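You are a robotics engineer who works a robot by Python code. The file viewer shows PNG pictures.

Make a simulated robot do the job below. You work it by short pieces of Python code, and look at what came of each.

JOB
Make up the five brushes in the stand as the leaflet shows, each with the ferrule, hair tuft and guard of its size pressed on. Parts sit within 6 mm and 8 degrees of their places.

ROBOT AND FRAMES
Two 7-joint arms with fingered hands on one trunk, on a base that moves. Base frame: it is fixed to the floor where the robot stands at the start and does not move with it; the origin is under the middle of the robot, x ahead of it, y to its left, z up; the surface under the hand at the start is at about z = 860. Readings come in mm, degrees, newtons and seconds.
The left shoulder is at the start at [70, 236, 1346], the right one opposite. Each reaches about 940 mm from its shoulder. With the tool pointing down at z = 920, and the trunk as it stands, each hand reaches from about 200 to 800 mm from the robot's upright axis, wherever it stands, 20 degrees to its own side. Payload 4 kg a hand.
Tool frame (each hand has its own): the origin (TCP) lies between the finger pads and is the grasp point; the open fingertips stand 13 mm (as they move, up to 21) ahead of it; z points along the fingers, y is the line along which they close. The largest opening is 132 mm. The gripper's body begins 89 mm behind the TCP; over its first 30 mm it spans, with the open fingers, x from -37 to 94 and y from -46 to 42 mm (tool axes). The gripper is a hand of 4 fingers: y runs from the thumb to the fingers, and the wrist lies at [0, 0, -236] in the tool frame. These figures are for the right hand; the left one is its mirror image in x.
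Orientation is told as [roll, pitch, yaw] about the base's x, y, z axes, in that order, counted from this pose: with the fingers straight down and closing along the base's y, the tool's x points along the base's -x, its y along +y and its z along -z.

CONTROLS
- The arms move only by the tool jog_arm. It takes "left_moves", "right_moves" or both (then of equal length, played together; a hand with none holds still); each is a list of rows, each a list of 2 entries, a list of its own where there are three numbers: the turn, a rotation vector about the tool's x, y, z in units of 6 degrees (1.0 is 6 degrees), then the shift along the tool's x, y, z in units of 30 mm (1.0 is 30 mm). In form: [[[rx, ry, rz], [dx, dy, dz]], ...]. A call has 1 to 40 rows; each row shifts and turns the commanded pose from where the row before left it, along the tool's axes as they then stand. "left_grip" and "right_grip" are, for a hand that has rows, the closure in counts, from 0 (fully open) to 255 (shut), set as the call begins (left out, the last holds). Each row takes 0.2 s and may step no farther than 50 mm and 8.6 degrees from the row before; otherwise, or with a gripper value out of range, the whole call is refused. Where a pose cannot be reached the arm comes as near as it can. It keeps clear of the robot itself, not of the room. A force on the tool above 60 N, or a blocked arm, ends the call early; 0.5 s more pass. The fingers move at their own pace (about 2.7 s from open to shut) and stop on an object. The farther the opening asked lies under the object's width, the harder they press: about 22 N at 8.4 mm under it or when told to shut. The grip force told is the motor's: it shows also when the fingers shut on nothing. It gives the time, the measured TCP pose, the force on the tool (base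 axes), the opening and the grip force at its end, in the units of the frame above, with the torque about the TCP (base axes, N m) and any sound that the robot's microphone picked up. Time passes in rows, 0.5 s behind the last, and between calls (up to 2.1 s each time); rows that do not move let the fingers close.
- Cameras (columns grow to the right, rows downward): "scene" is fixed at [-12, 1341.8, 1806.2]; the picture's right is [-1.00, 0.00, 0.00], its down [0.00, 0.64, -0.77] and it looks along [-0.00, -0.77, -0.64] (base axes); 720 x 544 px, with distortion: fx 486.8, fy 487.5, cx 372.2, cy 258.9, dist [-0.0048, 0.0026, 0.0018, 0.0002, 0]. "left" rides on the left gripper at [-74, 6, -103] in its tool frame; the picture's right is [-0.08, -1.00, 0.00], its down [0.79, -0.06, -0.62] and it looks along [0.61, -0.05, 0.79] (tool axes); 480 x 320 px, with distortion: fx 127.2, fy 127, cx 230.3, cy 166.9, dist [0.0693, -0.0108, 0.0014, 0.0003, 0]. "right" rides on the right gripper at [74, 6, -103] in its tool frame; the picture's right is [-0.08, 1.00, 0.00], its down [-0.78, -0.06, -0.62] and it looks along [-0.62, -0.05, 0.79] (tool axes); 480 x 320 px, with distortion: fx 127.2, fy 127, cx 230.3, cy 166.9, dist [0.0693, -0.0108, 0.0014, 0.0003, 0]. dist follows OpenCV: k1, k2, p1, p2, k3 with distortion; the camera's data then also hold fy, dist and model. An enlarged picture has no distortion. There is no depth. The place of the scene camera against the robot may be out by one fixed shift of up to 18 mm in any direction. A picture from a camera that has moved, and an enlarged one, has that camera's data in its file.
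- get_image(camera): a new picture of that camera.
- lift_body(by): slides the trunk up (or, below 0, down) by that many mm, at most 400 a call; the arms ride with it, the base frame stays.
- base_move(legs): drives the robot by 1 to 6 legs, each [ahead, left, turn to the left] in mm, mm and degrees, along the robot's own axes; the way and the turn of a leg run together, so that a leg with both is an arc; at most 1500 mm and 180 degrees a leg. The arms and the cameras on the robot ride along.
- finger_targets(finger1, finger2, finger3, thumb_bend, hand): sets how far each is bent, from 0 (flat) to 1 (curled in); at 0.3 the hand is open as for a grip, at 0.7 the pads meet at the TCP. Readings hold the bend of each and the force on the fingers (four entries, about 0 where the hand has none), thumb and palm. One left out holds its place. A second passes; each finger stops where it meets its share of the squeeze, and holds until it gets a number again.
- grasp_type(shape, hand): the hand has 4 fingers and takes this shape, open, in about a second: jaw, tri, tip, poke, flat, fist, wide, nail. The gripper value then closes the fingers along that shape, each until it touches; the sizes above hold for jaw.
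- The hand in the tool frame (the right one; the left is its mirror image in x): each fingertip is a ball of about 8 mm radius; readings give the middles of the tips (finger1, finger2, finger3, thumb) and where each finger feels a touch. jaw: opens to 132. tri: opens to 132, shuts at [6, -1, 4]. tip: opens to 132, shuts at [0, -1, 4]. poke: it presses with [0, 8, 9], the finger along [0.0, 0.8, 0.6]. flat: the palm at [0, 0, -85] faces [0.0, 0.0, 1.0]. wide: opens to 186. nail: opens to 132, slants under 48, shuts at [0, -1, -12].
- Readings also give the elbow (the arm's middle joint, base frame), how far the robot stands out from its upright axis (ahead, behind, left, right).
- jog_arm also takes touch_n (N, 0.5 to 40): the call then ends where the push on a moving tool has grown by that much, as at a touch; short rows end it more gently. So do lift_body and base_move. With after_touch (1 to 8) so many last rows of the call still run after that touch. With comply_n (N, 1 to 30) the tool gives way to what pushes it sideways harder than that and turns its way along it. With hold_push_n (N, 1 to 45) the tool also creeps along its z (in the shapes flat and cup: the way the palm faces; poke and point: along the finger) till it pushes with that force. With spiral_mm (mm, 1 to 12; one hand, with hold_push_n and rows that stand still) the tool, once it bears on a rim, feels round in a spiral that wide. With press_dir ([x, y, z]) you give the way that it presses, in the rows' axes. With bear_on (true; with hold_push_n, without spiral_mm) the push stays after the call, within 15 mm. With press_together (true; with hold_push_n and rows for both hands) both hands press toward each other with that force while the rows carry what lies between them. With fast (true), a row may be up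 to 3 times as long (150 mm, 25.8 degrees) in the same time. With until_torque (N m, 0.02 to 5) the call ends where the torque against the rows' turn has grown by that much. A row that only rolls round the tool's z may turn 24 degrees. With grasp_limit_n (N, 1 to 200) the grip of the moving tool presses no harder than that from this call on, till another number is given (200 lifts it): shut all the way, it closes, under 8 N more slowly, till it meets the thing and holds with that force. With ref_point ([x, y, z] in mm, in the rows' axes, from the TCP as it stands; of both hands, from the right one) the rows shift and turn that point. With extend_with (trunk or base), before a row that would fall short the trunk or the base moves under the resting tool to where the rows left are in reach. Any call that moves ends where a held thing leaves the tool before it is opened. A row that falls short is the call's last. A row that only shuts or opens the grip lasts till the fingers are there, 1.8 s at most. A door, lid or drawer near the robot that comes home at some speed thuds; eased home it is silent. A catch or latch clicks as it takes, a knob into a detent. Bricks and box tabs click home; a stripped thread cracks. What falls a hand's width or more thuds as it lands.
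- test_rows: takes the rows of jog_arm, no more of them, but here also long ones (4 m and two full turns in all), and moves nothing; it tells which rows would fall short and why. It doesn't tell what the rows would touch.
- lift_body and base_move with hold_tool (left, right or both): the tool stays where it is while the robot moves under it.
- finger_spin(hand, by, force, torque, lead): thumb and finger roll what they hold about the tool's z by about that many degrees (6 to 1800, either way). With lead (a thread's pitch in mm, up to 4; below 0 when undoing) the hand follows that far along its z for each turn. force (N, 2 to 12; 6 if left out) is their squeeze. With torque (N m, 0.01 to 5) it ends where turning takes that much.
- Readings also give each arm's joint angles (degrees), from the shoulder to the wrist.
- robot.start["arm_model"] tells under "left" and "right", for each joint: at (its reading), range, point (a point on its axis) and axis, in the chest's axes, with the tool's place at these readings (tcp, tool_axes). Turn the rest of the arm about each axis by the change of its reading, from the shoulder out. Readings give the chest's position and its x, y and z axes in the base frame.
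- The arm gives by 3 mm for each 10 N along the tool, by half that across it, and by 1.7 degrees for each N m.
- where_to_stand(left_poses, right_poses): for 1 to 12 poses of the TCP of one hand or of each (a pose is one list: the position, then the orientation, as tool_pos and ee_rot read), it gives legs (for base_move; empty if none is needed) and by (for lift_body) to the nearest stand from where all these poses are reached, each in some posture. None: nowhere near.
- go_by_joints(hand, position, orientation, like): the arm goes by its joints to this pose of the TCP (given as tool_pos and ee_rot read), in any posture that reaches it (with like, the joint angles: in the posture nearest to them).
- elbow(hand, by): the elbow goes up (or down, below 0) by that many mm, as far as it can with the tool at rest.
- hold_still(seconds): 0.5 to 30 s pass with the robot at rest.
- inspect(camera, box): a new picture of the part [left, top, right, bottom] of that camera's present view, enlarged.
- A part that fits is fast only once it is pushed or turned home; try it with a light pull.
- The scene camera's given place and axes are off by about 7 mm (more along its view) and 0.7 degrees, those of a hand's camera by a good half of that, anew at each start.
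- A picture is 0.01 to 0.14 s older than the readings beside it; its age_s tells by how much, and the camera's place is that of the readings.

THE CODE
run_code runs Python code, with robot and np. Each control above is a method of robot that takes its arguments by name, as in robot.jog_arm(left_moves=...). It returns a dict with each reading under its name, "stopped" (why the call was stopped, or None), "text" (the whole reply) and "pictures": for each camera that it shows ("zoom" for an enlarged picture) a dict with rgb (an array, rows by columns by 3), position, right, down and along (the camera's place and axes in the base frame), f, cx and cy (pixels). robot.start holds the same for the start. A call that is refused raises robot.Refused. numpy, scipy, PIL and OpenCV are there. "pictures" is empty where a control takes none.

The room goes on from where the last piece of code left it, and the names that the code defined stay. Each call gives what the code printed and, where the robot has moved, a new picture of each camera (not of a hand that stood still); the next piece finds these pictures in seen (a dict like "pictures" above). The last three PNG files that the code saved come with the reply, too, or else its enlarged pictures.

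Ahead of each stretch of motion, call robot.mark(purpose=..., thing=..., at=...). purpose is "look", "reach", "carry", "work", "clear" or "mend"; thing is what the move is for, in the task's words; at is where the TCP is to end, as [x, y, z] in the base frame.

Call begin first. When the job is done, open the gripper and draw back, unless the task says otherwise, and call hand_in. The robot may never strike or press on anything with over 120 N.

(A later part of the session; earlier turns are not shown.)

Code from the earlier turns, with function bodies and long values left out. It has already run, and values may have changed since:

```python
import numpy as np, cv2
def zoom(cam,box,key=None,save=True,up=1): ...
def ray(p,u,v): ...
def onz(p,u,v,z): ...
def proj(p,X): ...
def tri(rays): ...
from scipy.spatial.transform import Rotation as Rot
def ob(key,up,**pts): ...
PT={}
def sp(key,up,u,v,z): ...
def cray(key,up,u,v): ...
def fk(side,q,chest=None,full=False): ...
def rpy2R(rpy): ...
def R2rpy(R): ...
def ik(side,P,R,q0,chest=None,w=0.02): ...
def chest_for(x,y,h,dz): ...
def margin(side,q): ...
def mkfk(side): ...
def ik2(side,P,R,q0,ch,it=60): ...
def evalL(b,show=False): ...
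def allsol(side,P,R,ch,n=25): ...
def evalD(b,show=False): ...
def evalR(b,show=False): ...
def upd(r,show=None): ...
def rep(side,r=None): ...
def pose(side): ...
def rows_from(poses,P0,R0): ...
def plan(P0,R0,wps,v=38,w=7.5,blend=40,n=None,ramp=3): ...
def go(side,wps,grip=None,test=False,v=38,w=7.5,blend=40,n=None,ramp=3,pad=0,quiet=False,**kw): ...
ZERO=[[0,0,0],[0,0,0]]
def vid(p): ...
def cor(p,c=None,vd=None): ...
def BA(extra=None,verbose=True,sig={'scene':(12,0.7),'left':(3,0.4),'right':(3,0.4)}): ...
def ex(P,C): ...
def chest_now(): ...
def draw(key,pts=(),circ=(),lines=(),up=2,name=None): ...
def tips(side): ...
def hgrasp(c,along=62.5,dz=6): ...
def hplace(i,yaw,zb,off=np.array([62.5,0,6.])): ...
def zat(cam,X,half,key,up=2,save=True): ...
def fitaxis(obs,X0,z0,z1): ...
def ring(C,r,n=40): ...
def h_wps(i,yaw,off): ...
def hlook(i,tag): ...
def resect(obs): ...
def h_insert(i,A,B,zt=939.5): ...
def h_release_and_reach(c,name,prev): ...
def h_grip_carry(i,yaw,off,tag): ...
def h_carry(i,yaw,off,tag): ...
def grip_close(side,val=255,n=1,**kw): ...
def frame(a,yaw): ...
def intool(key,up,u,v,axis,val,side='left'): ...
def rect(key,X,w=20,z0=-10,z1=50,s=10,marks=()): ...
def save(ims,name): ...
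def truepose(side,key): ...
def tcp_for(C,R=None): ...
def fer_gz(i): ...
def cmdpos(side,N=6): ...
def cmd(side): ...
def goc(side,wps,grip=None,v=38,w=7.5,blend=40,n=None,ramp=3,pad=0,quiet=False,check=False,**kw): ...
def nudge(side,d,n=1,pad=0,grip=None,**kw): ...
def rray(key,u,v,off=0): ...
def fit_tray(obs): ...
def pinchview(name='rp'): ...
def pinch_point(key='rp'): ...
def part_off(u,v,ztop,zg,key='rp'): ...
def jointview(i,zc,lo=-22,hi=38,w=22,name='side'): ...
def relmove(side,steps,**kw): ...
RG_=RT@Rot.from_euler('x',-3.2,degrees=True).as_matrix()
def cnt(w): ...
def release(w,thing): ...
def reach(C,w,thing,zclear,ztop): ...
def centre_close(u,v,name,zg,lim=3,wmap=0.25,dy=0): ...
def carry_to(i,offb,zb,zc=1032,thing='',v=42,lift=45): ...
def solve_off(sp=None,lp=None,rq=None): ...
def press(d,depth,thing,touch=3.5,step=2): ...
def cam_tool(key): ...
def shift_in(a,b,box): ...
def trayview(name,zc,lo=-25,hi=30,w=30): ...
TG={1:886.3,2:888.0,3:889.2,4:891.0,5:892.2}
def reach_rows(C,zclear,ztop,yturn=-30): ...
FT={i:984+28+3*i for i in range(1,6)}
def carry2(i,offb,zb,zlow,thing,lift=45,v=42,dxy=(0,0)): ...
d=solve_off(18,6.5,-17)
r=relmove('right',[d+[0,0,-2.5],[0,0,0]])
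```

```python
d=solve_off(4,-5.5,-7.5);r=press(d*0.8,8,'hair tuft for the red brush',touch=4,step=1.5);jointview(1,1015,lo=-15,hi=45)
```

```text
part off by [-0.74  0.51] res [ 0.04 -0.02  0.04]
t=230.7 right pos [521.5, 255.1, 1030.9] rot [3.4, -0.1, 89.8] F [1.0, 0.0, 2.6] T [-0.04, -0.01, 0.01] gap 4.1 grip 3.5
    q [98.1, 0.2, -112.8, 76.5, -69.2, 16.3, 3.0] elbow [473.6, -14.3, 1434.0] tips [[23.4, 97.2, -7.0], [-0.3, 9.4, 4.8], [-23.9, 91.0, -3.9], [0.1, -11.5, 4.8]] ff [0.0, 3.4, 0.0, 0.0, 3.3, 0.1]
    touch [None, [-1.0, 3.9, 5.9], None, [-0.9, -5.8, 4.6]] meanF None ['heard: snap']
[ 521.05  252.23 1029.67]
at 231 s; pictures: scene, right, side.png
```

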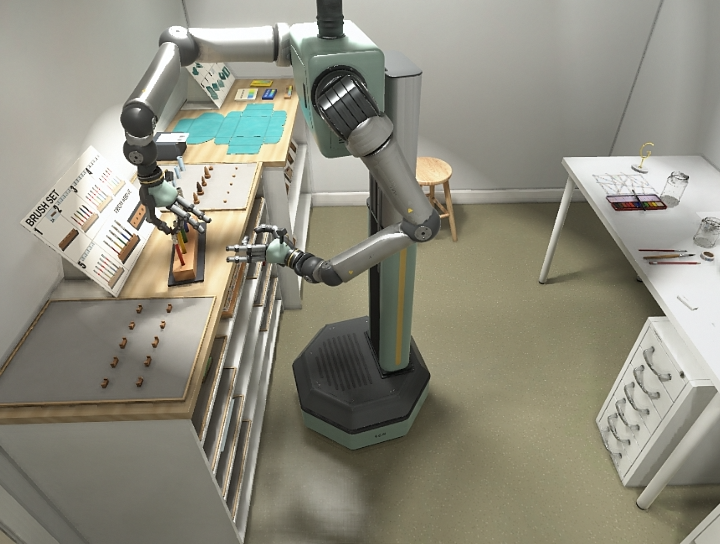

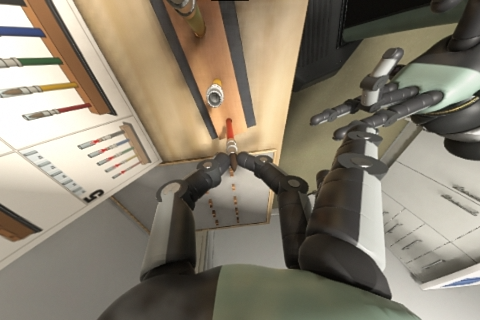

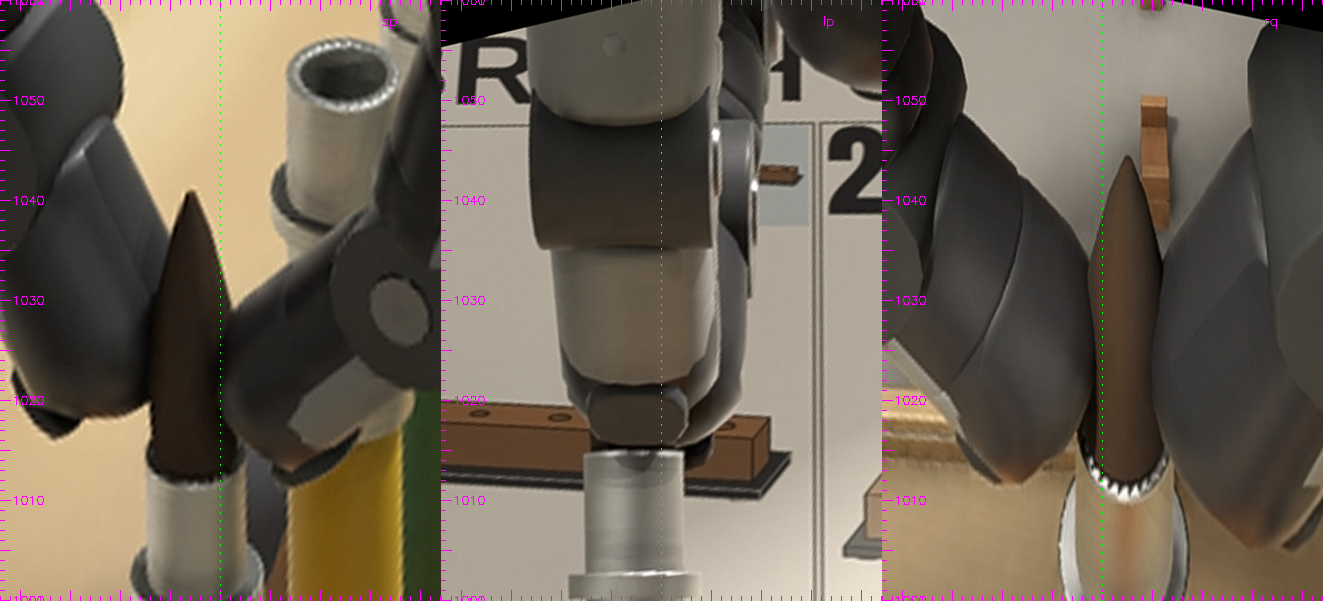

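```python
def next_part(name,zg,wrel,w,thing_old,thing,zclear,ztop,zv=890,yturn=-30):
    C=PT[name].copy();C[2]=zg
    rows,T=reach_rows(C,zclear,ztop,yturn)
    t=robot.test_rows(right_moves=rows)['text'];assert 'every row' in t,t
    release(wrel,thing_old)
    robot.mark(purpose='reach',thing=thing,at=T.tolist())
    r=upd(robot.jog_arm(right_moves=rows,right_grip=cnt(w)),'right')
    pinchview();trayview(name,zv);print(T,cmd('right')[0]);return r
r=next_part('T3',TG[2],24,24,'hair tuft for the red brush','hair tuft for the yellow brush',1052,919)
```

```text
t=237.2 right pos [600.1, -251.8, 893.5] rot [3.3, -0.1, 90.2] F [0.9, -0.8, -0.2] T [0.03, -0.03, 0.02] gap 22.1 grip 0.0
    q [88.7, 61.1, -125.0, 84.4, -56.3, 4.7, -50.1] elbow [414.7, -364.8, 1373.4] tips [[23.1, 96.2, -6.2], [0.2, 19.8, 5.6], [-23.2, 103.2, -12.1], [0.4, -20.4, 3.7]] ff [0.0, 0.0, 0.0, 0.0, 0.0, 0.0]
[ 597.43 -255.05  892.38] [ 600.3  -254.38  892.14]
at 237 s; pictures: scene, right, rp.png, side.png
```

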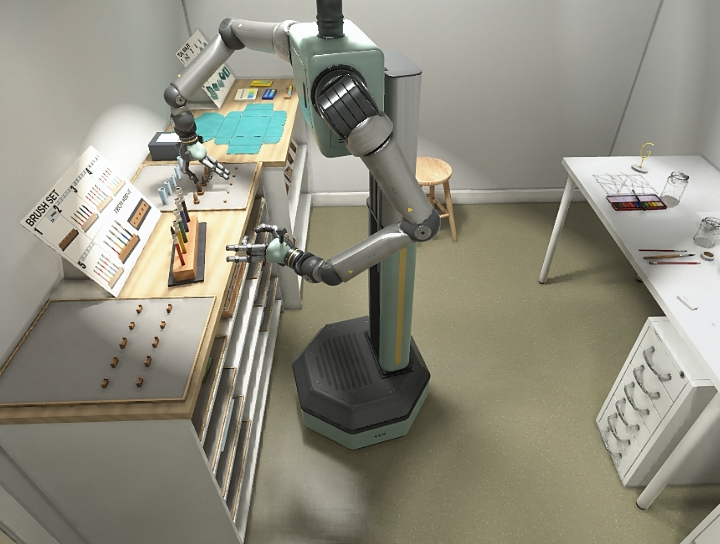

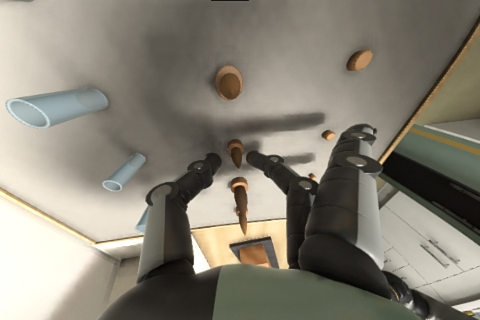

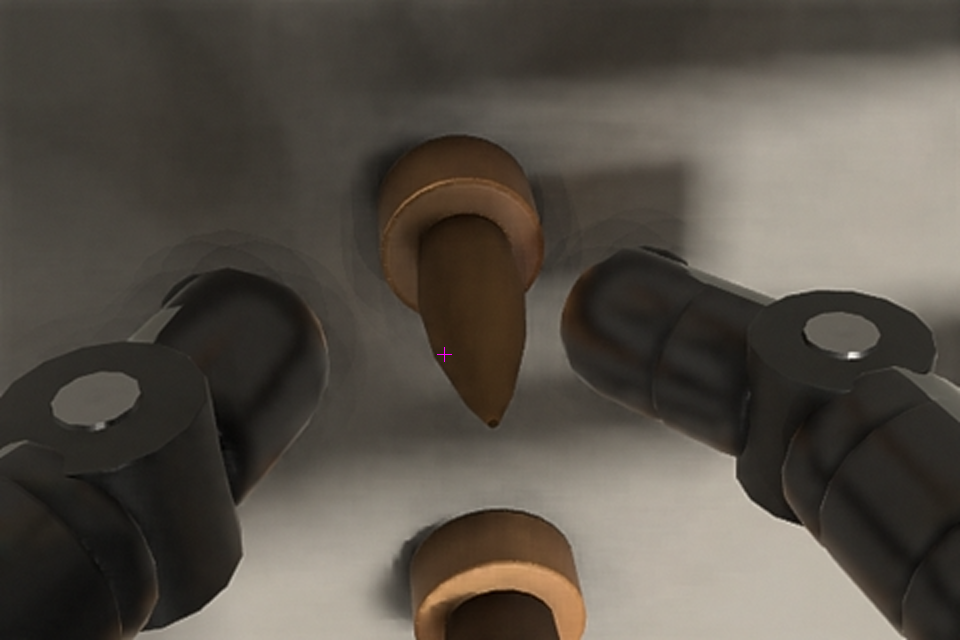

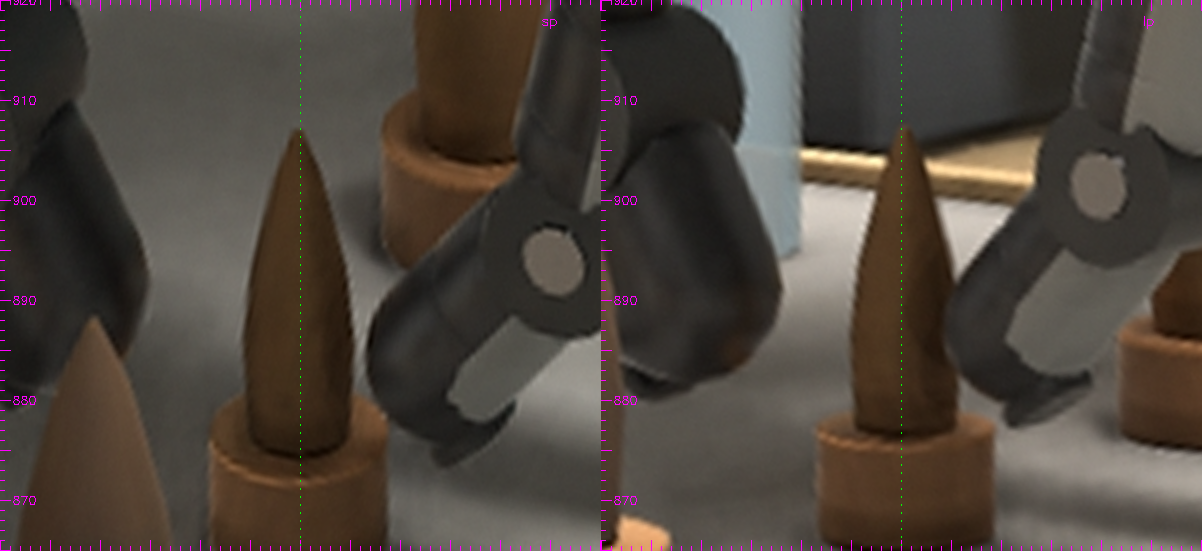

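```python
d=part_off(493,424,907.1,888.0)
d[1]+=0.3
r=nudge('right',d,n=1,pad=2,grip=cnt(17))
pinchview();trayview('T3',890);print(cmd('right')[0])
```

```text
offset [-3.23 -5.29 -0.17] cmd-read [ 0.2  -2.58 -1.36] | by map None
t=238.3 right pos [598.2, -258.3, 892.7] rot [3.3, -0.1, 90.3] F [0.6, 0.1, -0.5] T [-0.01, -0.03, 0.05] gap 16.3 grip 0.0
    q [88.7, 61.9, -125.1, 84.8, -56.2, 4.5, -50.7] elbow [411.4, -368.2, 1374.8] tips [[23.2, 102.2, -11.7], [-0.2, 15.7, 5.0], [-22.9, 99.2, -9.9], [-0.2, -19.0, 3.9]] ff [0.0, 0.0, 0.0, 0.0, 0.0, 0.1]
    touch None
[ 596.7  -259.44  892.35]
at 238 s; pictures: scene, right, rp.png, side.png
```

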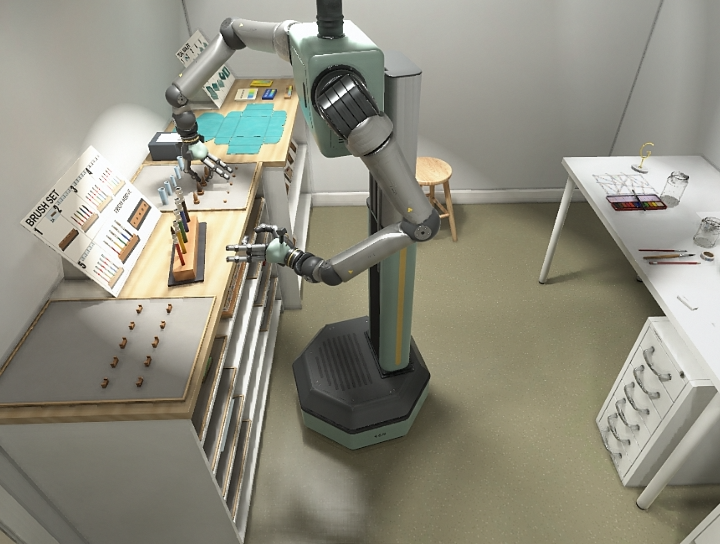

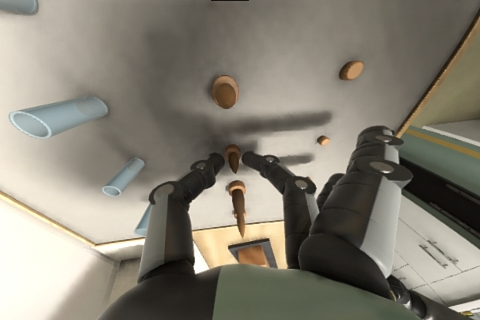

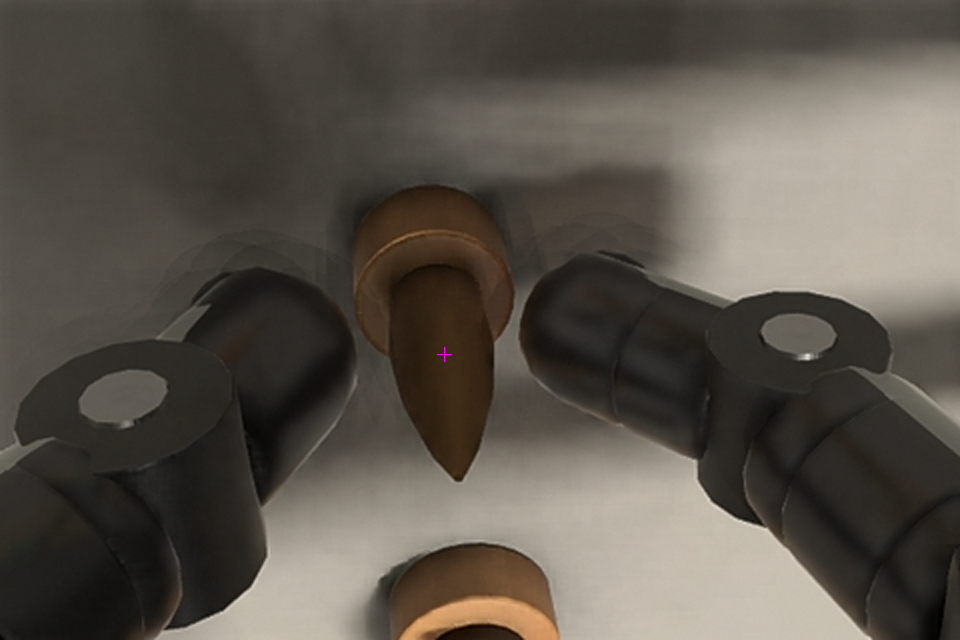

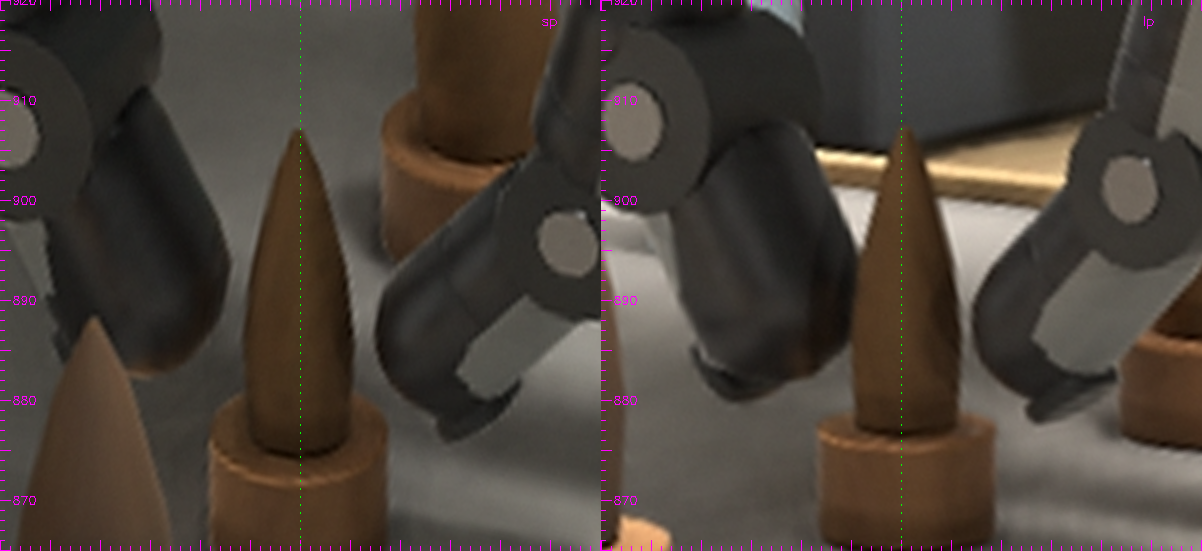

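```python
def close_light(d,lim=3,pad=3):
    r=nudge('right',d,n=1,pad=pad,grip=255,grasp_limit_n=lim)
    if min(r['right_finger forces'][1],r['right_finger forces'][4])<0.5*lim: r=upd(robot.hold_still(seconds=0.6),'right')
    pinchview();t=r['right_touch'];print(t)
    ok=t[1] is not None and t[3] is not None and abs(t[1][0]+t[3][0])/2<1.9
    return ok
ok=close_light([0,0.8,0])
if ok:
    r=carry2(2,np.array([1.8,1.0,-25.5]),FT[2]+4.5,1042,'hair tuft for the yellow brush')
    jointview(2,1018,lo=-15,hi=45)
```

```text
t=240.0 right pos [598.1, -258.4, 892.8] rot [3.3, -0.1, 90.3] F [-0.2, 0.1, 0.1] T [0.0, -0.01, 0.0] gap 4.0 grip 2.7
    q [88.7, 62.0, -125.1, 84.8, -56.2, 4.5, -50.7] elbow [411.4, -368.2, 1374.8] tips [[22.5, 91.7, -4.1], [0.1, 11.2, 4.9], [-23.1, 92.4, -2.8], [0.4, -13.4, 3.9]] ff [0.0, 3.6, 0.0, 0.0, 3.6, 0.0]
    touch [None, [0.0, 4.6, 6.6], None, [-0.8, -6.0, 5.8]]
[None, [0.0, 4.6, 6.6], None, [-0.8, -6.0, 5.8]]
t=244.5 right pos [531.1, 199.5, 1047.3] rot [3.3, -0.1, 90.3] F [0.3, 0.0, -0.1] T [-0.01, 0.03, 0.0] gap 3.5 grip 2.9
    q [100.2, 9.7, -111.8, 86.6, -70.3, 14.3, 2.6] elbow [488.0, -71.7, 1447.4] tips [[23.3, 89.8, -2.9], [0.1, 11.2, 4.9], [-23.1, 92.4, -2.8], [0.8, -12.9, 3.7]] ff [0.1, 3.4, 0.0, 0.1, 3.3, 0.0]
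T [ 531.39  198.41 1048.  ] touch [None, [-1.8, 4.9, 6.5], None, [-0.9, -5.6, 5.5]]
at 245 s; pictures: scene, right, rp.png, side.png
```

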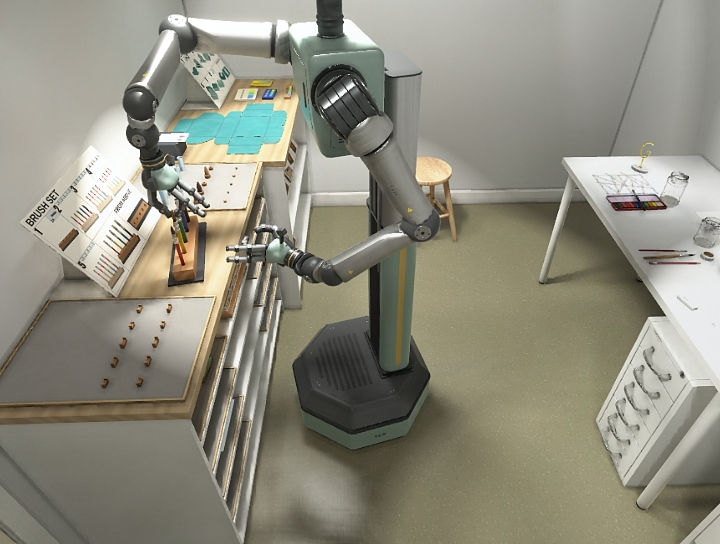

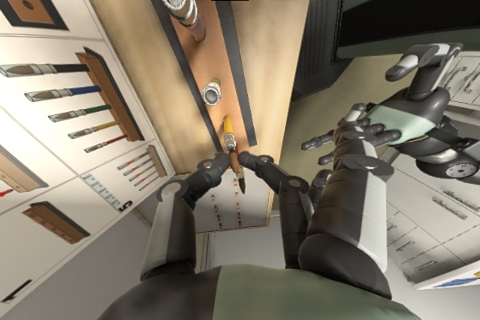

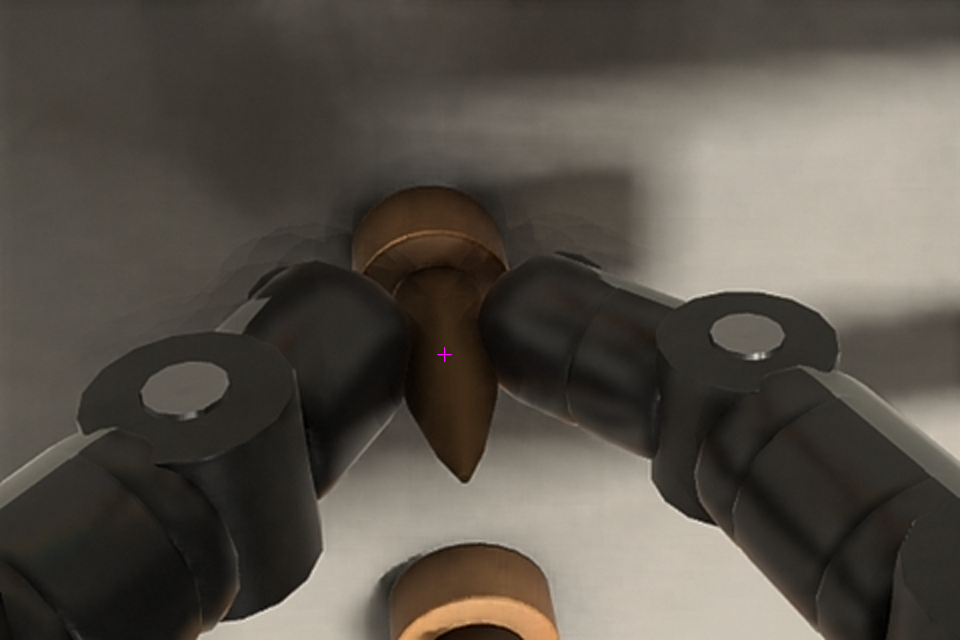

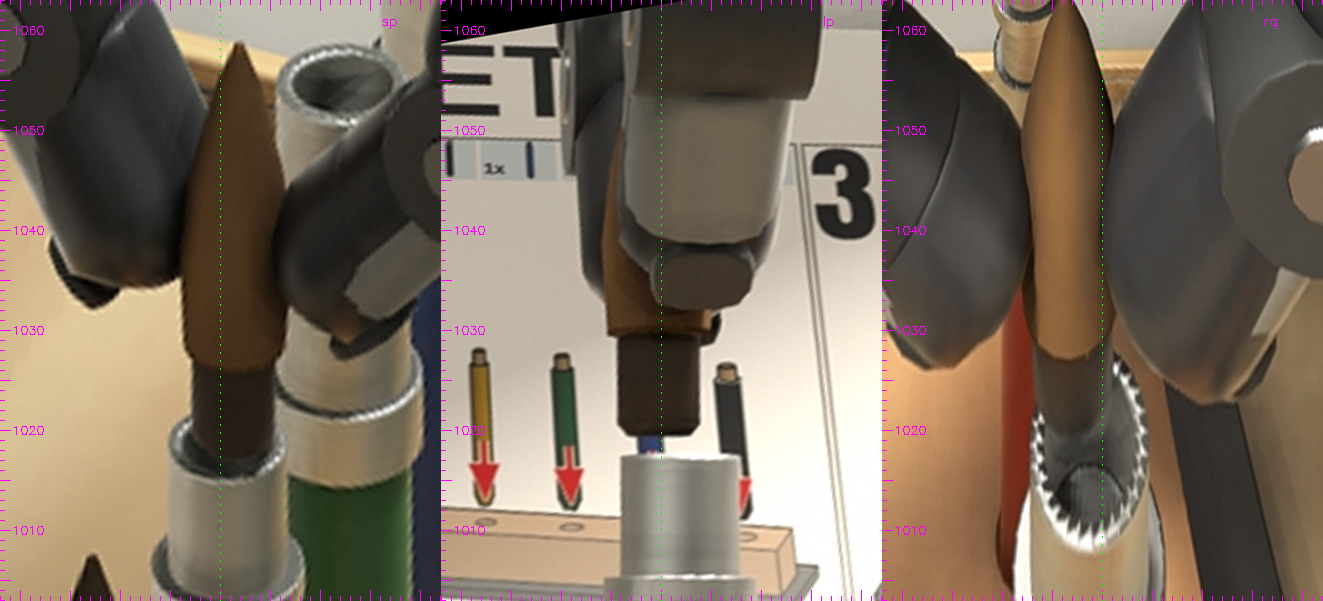

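```python
d=solve_off(5.5,-23,-17)
robot.mark(purpose='carry',thing='hair tuft for the yellow brush',at=(cmd('right')[0]+d+[0,0,-1]).tolist())
r=relmove('right',[d+[0,0,-0.8],[0,0,0]]);jointview(2,1018,lo=-15,hi=45)
```

```text
part off by [-1.75  2.49] res [-0.04  0.02 -0.04]
t=245.1 right pos [534.3, 195.2, 1047.1] rot [3.3, -0.1, 90.2] F [-1.4, 0.3, -0.6] T [0.01, -0.03, -0.01] gap 3.5 grip 3.1
    q [100.3, 10.1, -112.0, 86.5, -70.2, 14.4, 2.0] elbow [492.2, -71.9, 1446.5] tips [[23.3, 89.8, -2.9], [0.1, 11.2, 4.9], [-23.1, 92.4, -2.8], [0.8, -12.9, 3.7]] ff [0.0, 3.3, 0.0, 0.0, 3.4, 0.1]
    touch [None, [-1.1, 5.0, 5.5], None, [-0.8, -4.9, 4.7]] meanF None []
at 245 s; pictures: scene, right, side.png
```

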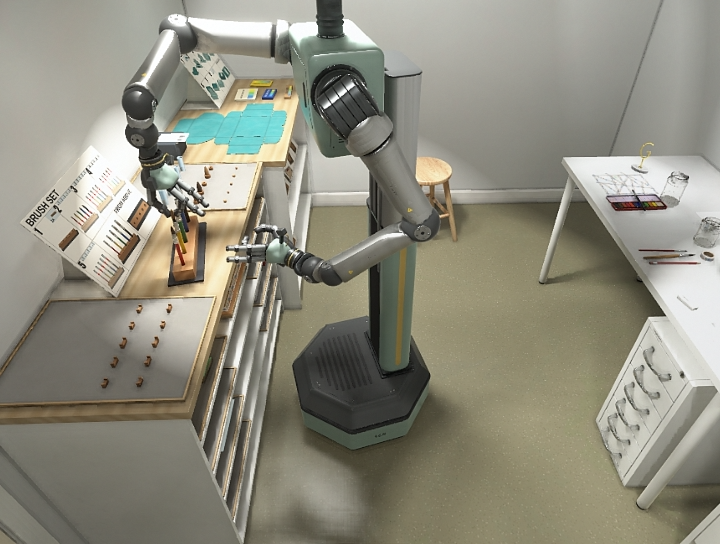

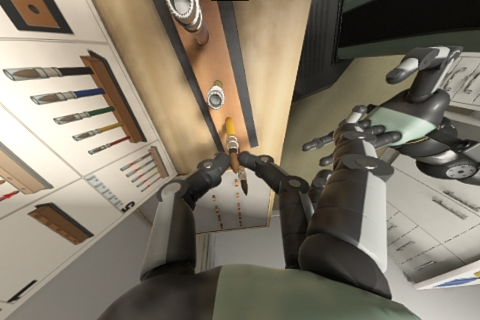

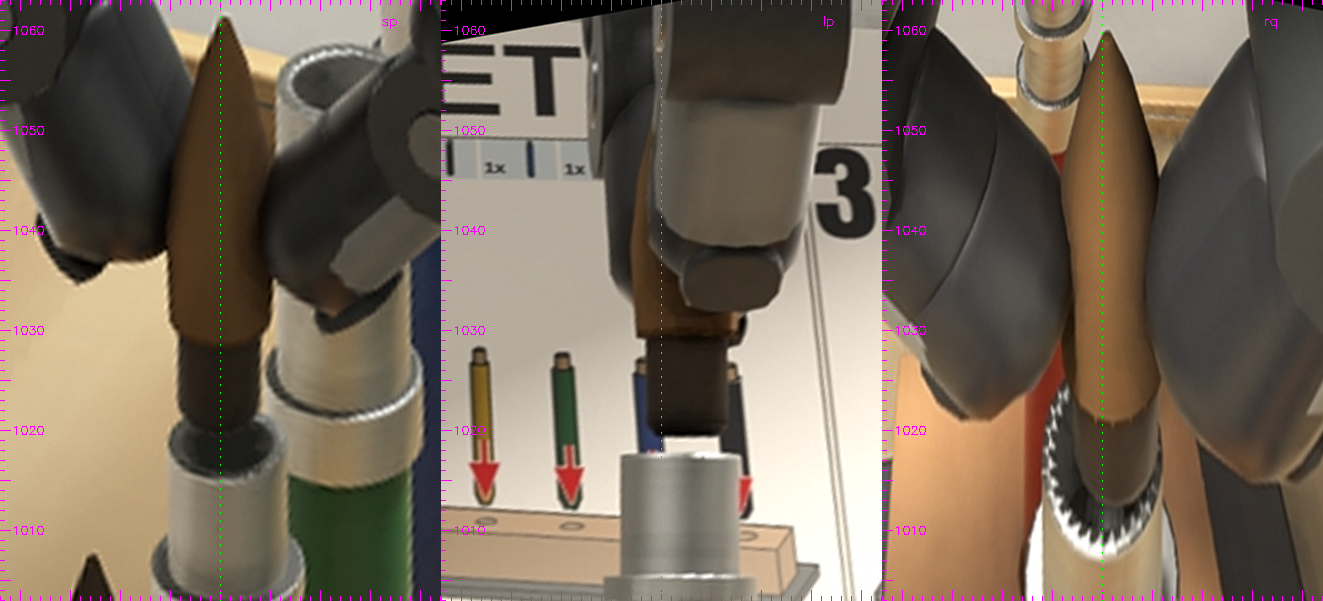

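```python
d=solve_off(-9,6,12)
r=relmove('right',[d*[0.9,0.5,0]+[0,0,-1.2],[0,0,-1.0],[0,0,0]]);jointview(2,1018,lo=-15,hi=45)
```

```text
part off by [ 1.29 -0.72] res [ 0.05 -0.02  0.04]
t=246.1 right pos [531.5, 196.2, 1043.0] rot [3.3, -0.1, 90.2] F [-0.7, 0.1, 0.8] T [-0.02, -0.01, 0.02] gap 3.5 grip 2.8
    q [99.9, 10.0, -112.1, 86.6, -70.0, 14.0, 2.3] elbow [489.5, -73.5, 1446.1] tips [[23.3, 89.8, -2.9], [0.1, 11.2, 4.9], [-23.1, 92.4, -2.8], [0.8, -12.9, 3.7]] ff [0.0, 3.3, 0.1, 0.1, 3.3, 0.0]
    touch [None, [-1.0, 4.8, 6.6], None, [-0.5, -4.9, 4.2]] meanF None []
at 246 s; pictures: scene, right, side.png
```

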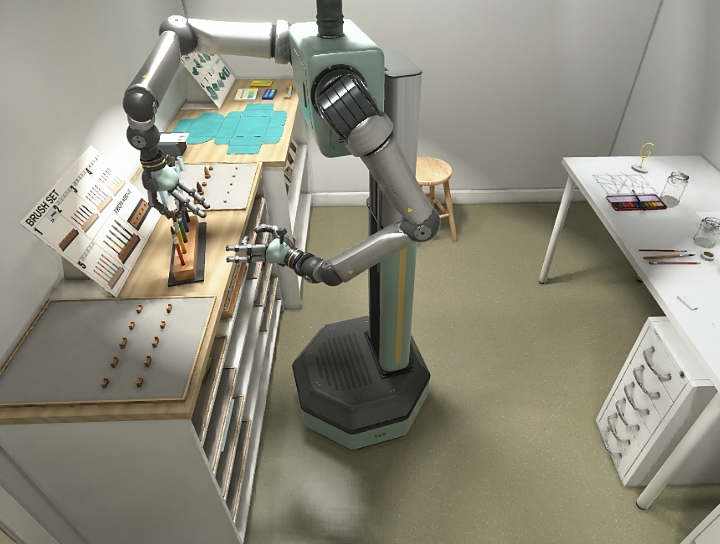

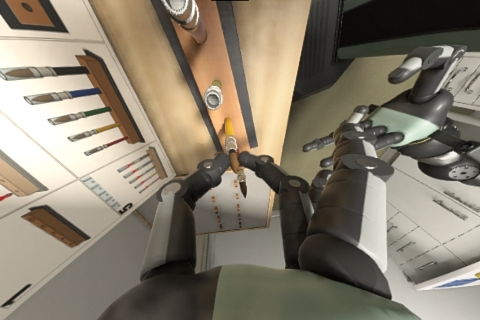

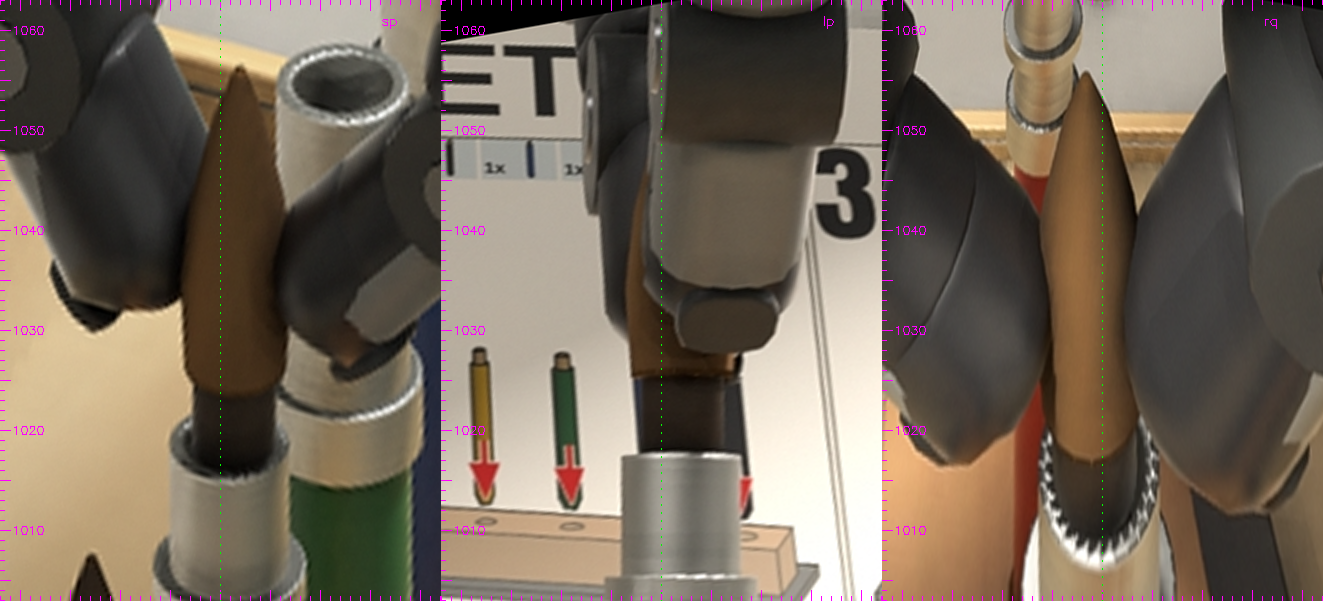

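```python
r=press(np.array([0,0,-1.0]),6,'hair tuft for the yellow brush',touch=4.5,step=1.5);jointview(2,1018,lo=-15,hi=45)
```

```text
t=248.2 right pos [532.1, 197.7, 1034.1] rot [3.3, -0.1, 90.3] F [-1.1, -0.3, 4.2] T [-0.02, 0.0, 0.0] gap 3.5 grip 2.7
    q [98.9, 9.6, -112.5, 85.8, -69.4, 13.4, 1.9] elbow [493.2, -70.4, 1438.2] tips [[23.3, 89.8, -2.9], [0.1, 11.2, 4.9], [-23.1, 92.4, -2.8], [0.8, -12.9, 3.7]] ff [0.1, 4.1, 0.1, 0.0, 4.0, 0.0]
    touch [None, [-1.0, 5.5, 6.1], None, [-1.1, -4.6, 4.8]] meanF None ['heard: snap']
[ 531.96  197.39 1032.06]
at 248 s; pictures: scene, right, side.png
```

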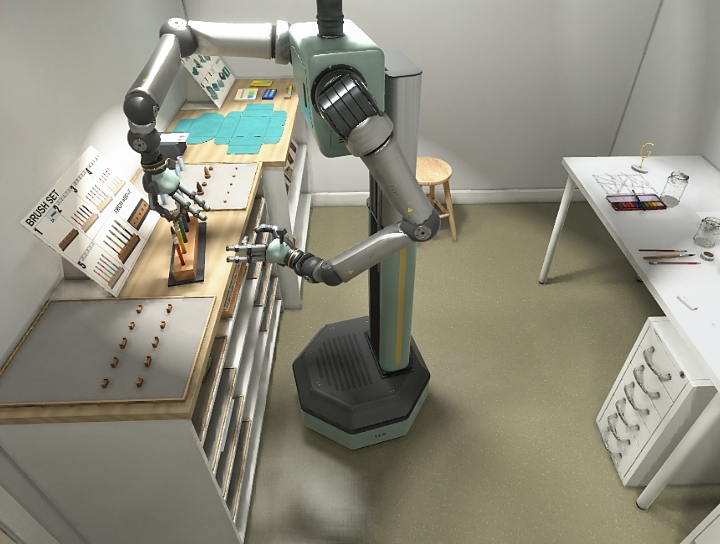

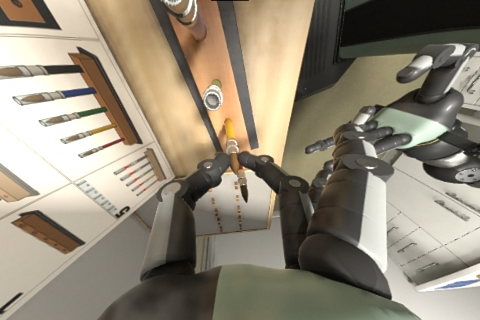

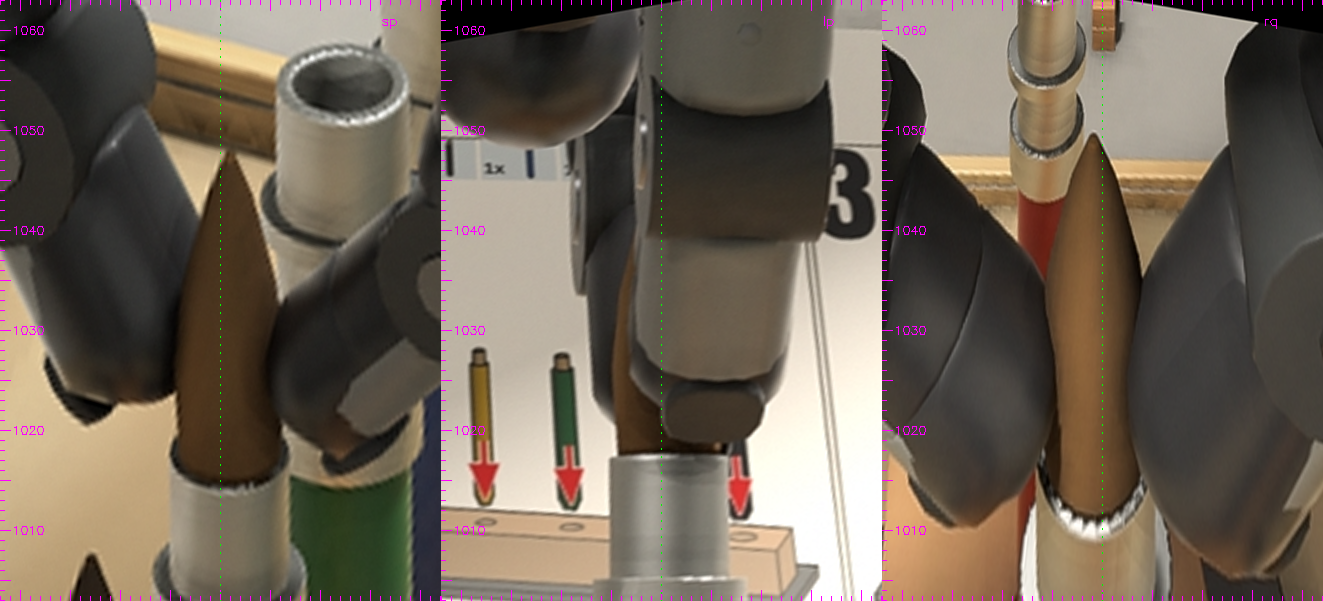

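```python
def next_part(name,zg,wrel,w,thing_old,thing,zclear,ztop,zv=890,yturn=-30,bias=(-1.2,-2.3)):
    C=PT[name].copy();C[2]=zg;C[:2]+=bias
    rows,T=reach_rows(C,zclear,ztop,yturn)
    t=robot.test_rows(right_moves=rows)['text'];assert 'every row' in t,t
    release(wrel,thing_old)
    rows,T=reach_rows(C,zclear,ztop,yturn)
    robot.mark(purpose='reach',thing=thing,at=T.tolist())
    r=upd(robot.jog_arm(right_moves=rows,right_grip=cnt(w)),'right')
    pinchview();trayview(name,zv);print(T,cmd('right')[0]);return r
r=next_part('T5',TG[3],26,27,'hair tuft for the yellow brush','hair tuft for the green brush',1052,915)
```

```text
t=254.0 right pos [592.5, -136.2, 895.9] rot [3.0, 0.4, 89.8] F [0.5, 0.9, 0.6] T [-0.01, -0.02, 0.01] gap 27.8 grip 0.0
    q [89.1, 49.8, -124.6, 90.4, -56.5, 1.4, -33.4] elbow [455.7, -307.9, 1371.9] tips [[23.0, 103.0, -11.7], [-0.1, 21.9, 5.2], [-23.3, 101.6, -12.0], [-0.2, -21.8, 4.4]] ff [0.0, 0.0, 0.0, 0.1, 0.1, 0.0]
[ 592.61 -138.21  893.58] [ 591.48 -139.31  895.18]
at 254 s; pictures: scene, right, rp.png, side.png
```

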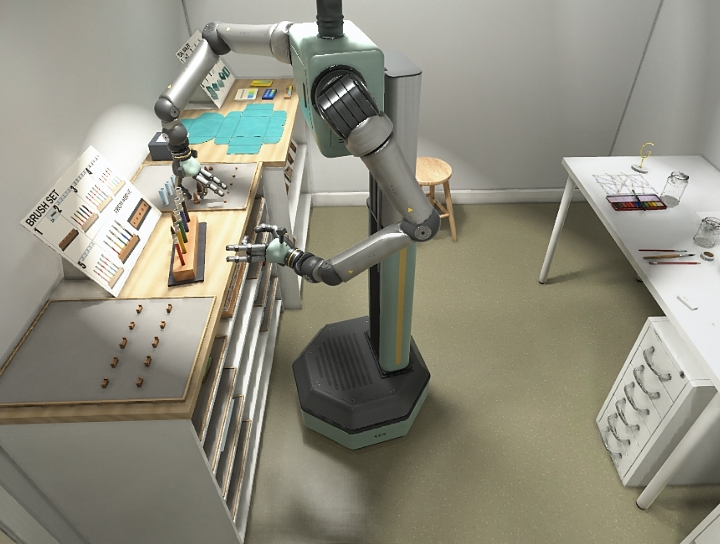

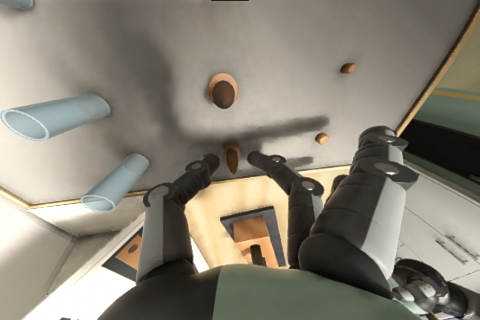

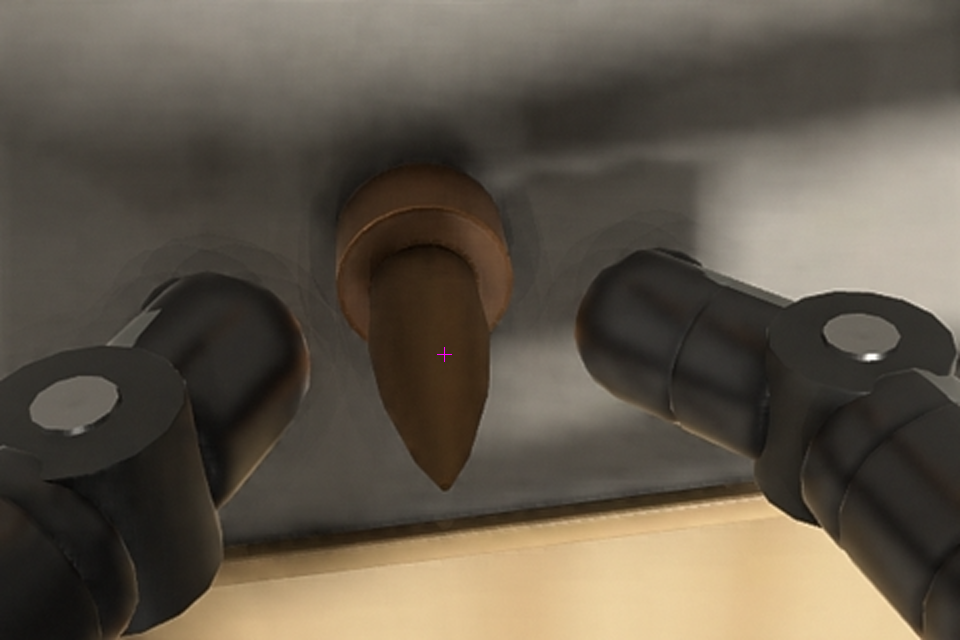

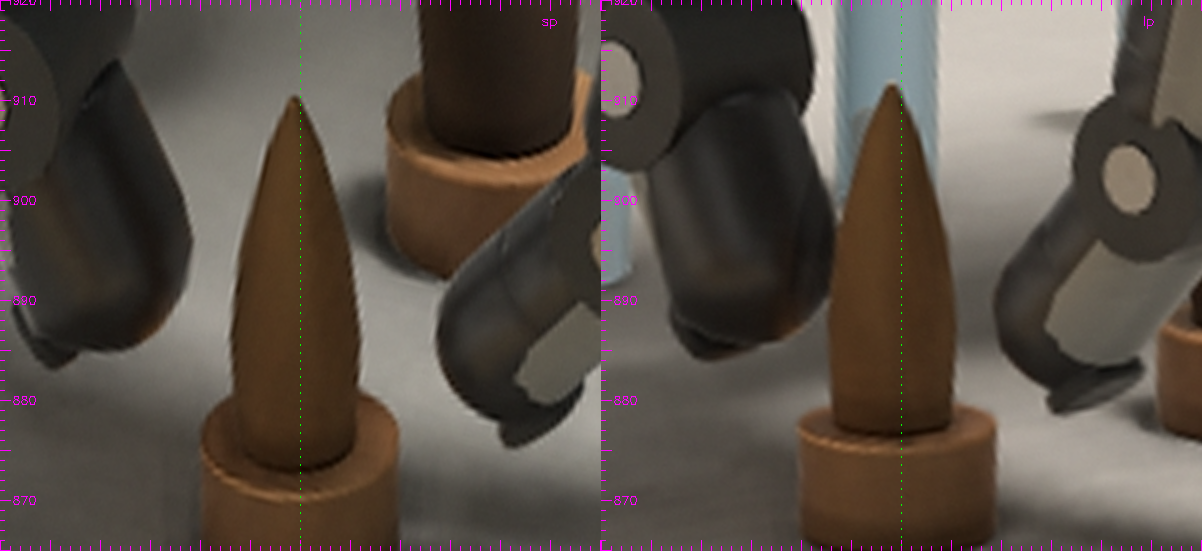

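```python
print(part_off(445,489,910.9,889.6))
ok=close_light([1.6,0,-0.8],pad=6)
if ok:
    r=carry2(3,np.array([1.2,1.5,-27.2]),FT[3]+5.5,1042,'hair tuft for the green brush')
    jointview(3,1021,lo=-15,hi=45)
```

```text
offset [ 1.45  1.12 -1.41] cmd-read [-1.02 -3.11 -0.72] | by map None
[ 1.45  1.12 -1.41]
t=255.8 right pos [592.1, -137.5, 894.3] rot [3.0, 0.4, 89.7] F [0.9, 0.0, 0.0] T [0.0, -0.02, 0.01] gap 8.0 grip 2.2
    q [89.0, 49.8, -124.7, 90.2, -56.4, 1.4, -33.5] elbow [454.4, -303.5, 1375.5] tips [[22.6, 92.7, -5.2], [0.0, 13.0, 4.8], [-23.6, 92.7, -5.4], [-0.1, -13.2, 3.5]] ff [0.0, 3.1, 0.1, 0.0, 3.6, 0.0]
    touch [None, [-1.4, 7.4, 5.1], None, [-1.3, -6.6, 6.0]]
[None, [-1.4, 7.4, 5.1], None, [-1.3, -6.6, 6.0]]
t=259.1 right pos [541.9, 141.8, 1055.7] rot [3.0, -0.3, 89.9] F [-0.6, 0.6, -0.5] T [0.01, -0.04, -0.01] gap 7.9 grip 3.0
    q [102.8, 18.6, -113.0, 94.5, -70.0, 13.5, 1.5] elbow [492.7, -128.8, 1458.6] tips [[22.6, 90.8, -2.5], [0.0, 13.0, 4.8], [-23.7, 90.9, -2.9], [-0.1, -13.2, 3.5]] ff [0.0, 3.1, 0.0, 0.1, 3.0, 0.0]
T [ 543.72  142.82 1053.7 ] touch [None, [-0.9, 6.3, 5.4], None, [-0.9, -6.7, 5.3]]
at 259 s; pictures: scene, right, rp.png, side.png
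```

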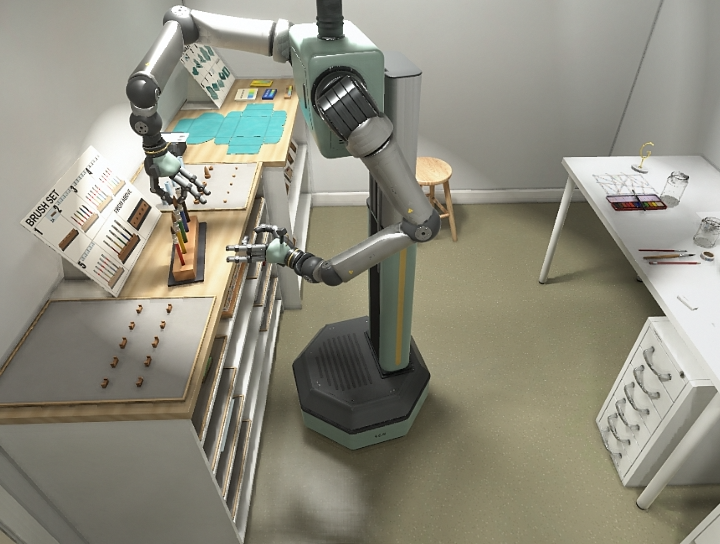

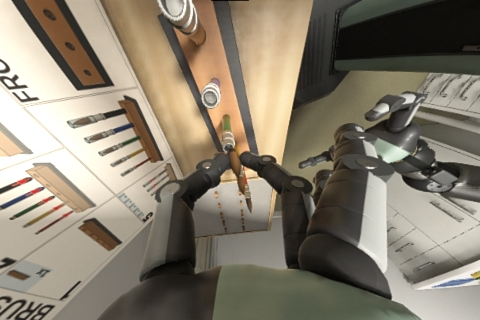

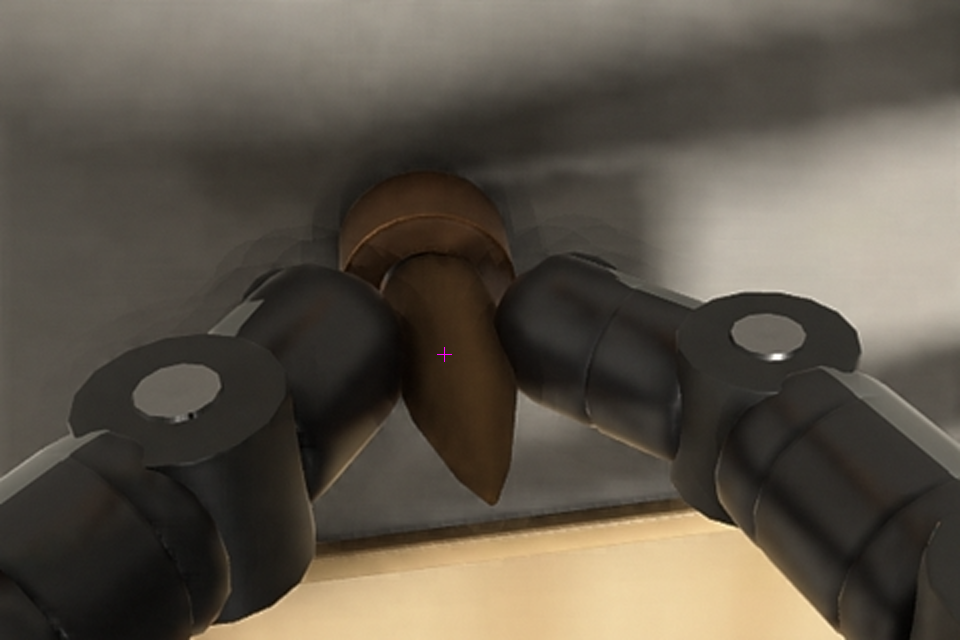

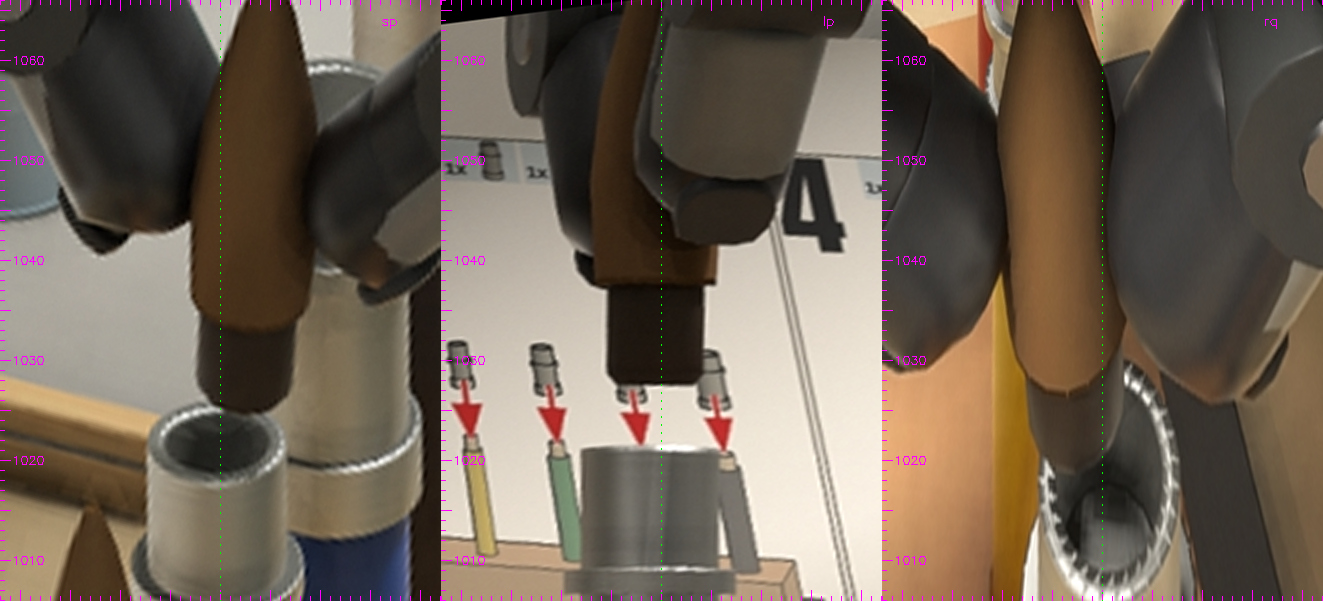

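```python
def align(d,dz,offb,rot=(0,0,0),n=2,pad=1,**kw):
    P0,R0=cmd('right');Q=Rot.from_rotvec(np.radians(rot)).as_matrix();B=P0+offb
    poses=[]
    for k in range(1,n+1):
        Qk=Rot.from_rotvec(np.radians(rot)*k/n).as_matrix()
        poses.append((B+(np.array(d)+[0,0,dz])*k/n-Qk@offb,Qk@R0))
    r=upd(robot.jog_arm(right_moves=rows_from(poses,P0,R0)+[ZERO]*pad,**kw),'right');print('    touch',r.get('right_touch'));return r
d=solve_off(28,5.5,-34)
robot.mark(purpose='carry',thing='hair tuft for the green brush',at=(cmd('right')[0]+d+[0,0,-4.5]).tolist())
r=align(d*0.9,-4.3,np.array([0,0,-27.]),rot=(0,2.5,0));jointview(3,1021,lo=-15,hi=45)
```

```text
part off by [-3.35  0.44] res [ 0.06 -0.02  0.04]
t=260.5 right pos [548.6, 142.0, 1050.1] rot [5.8, -0.1, 89.8] F [0.2, 0.3, -0.5] T [-0.02, -0.02, -0.01] gap 7.9 grip 3.2
    q [101.8, 17.9, -113.5, 90.3, -70.1, 16.8, -1.8] elbow [492.6, -123.2, 1452.7] tips [[22.6, 90.8, -2.5], [0.0, 13.0, 4.8], [-23.7, 90.9, -2.9], [-0.1, -13.2, 3.5]] ff [0.0, 3.1, 0.0, 0.0, 3.0, 0.0]
    touch [None, [-1.1, 6.6, 4.8], None, [-0.4, -6.5, 6.3]]
at 261 s; pictures: scene, right, side.png
```

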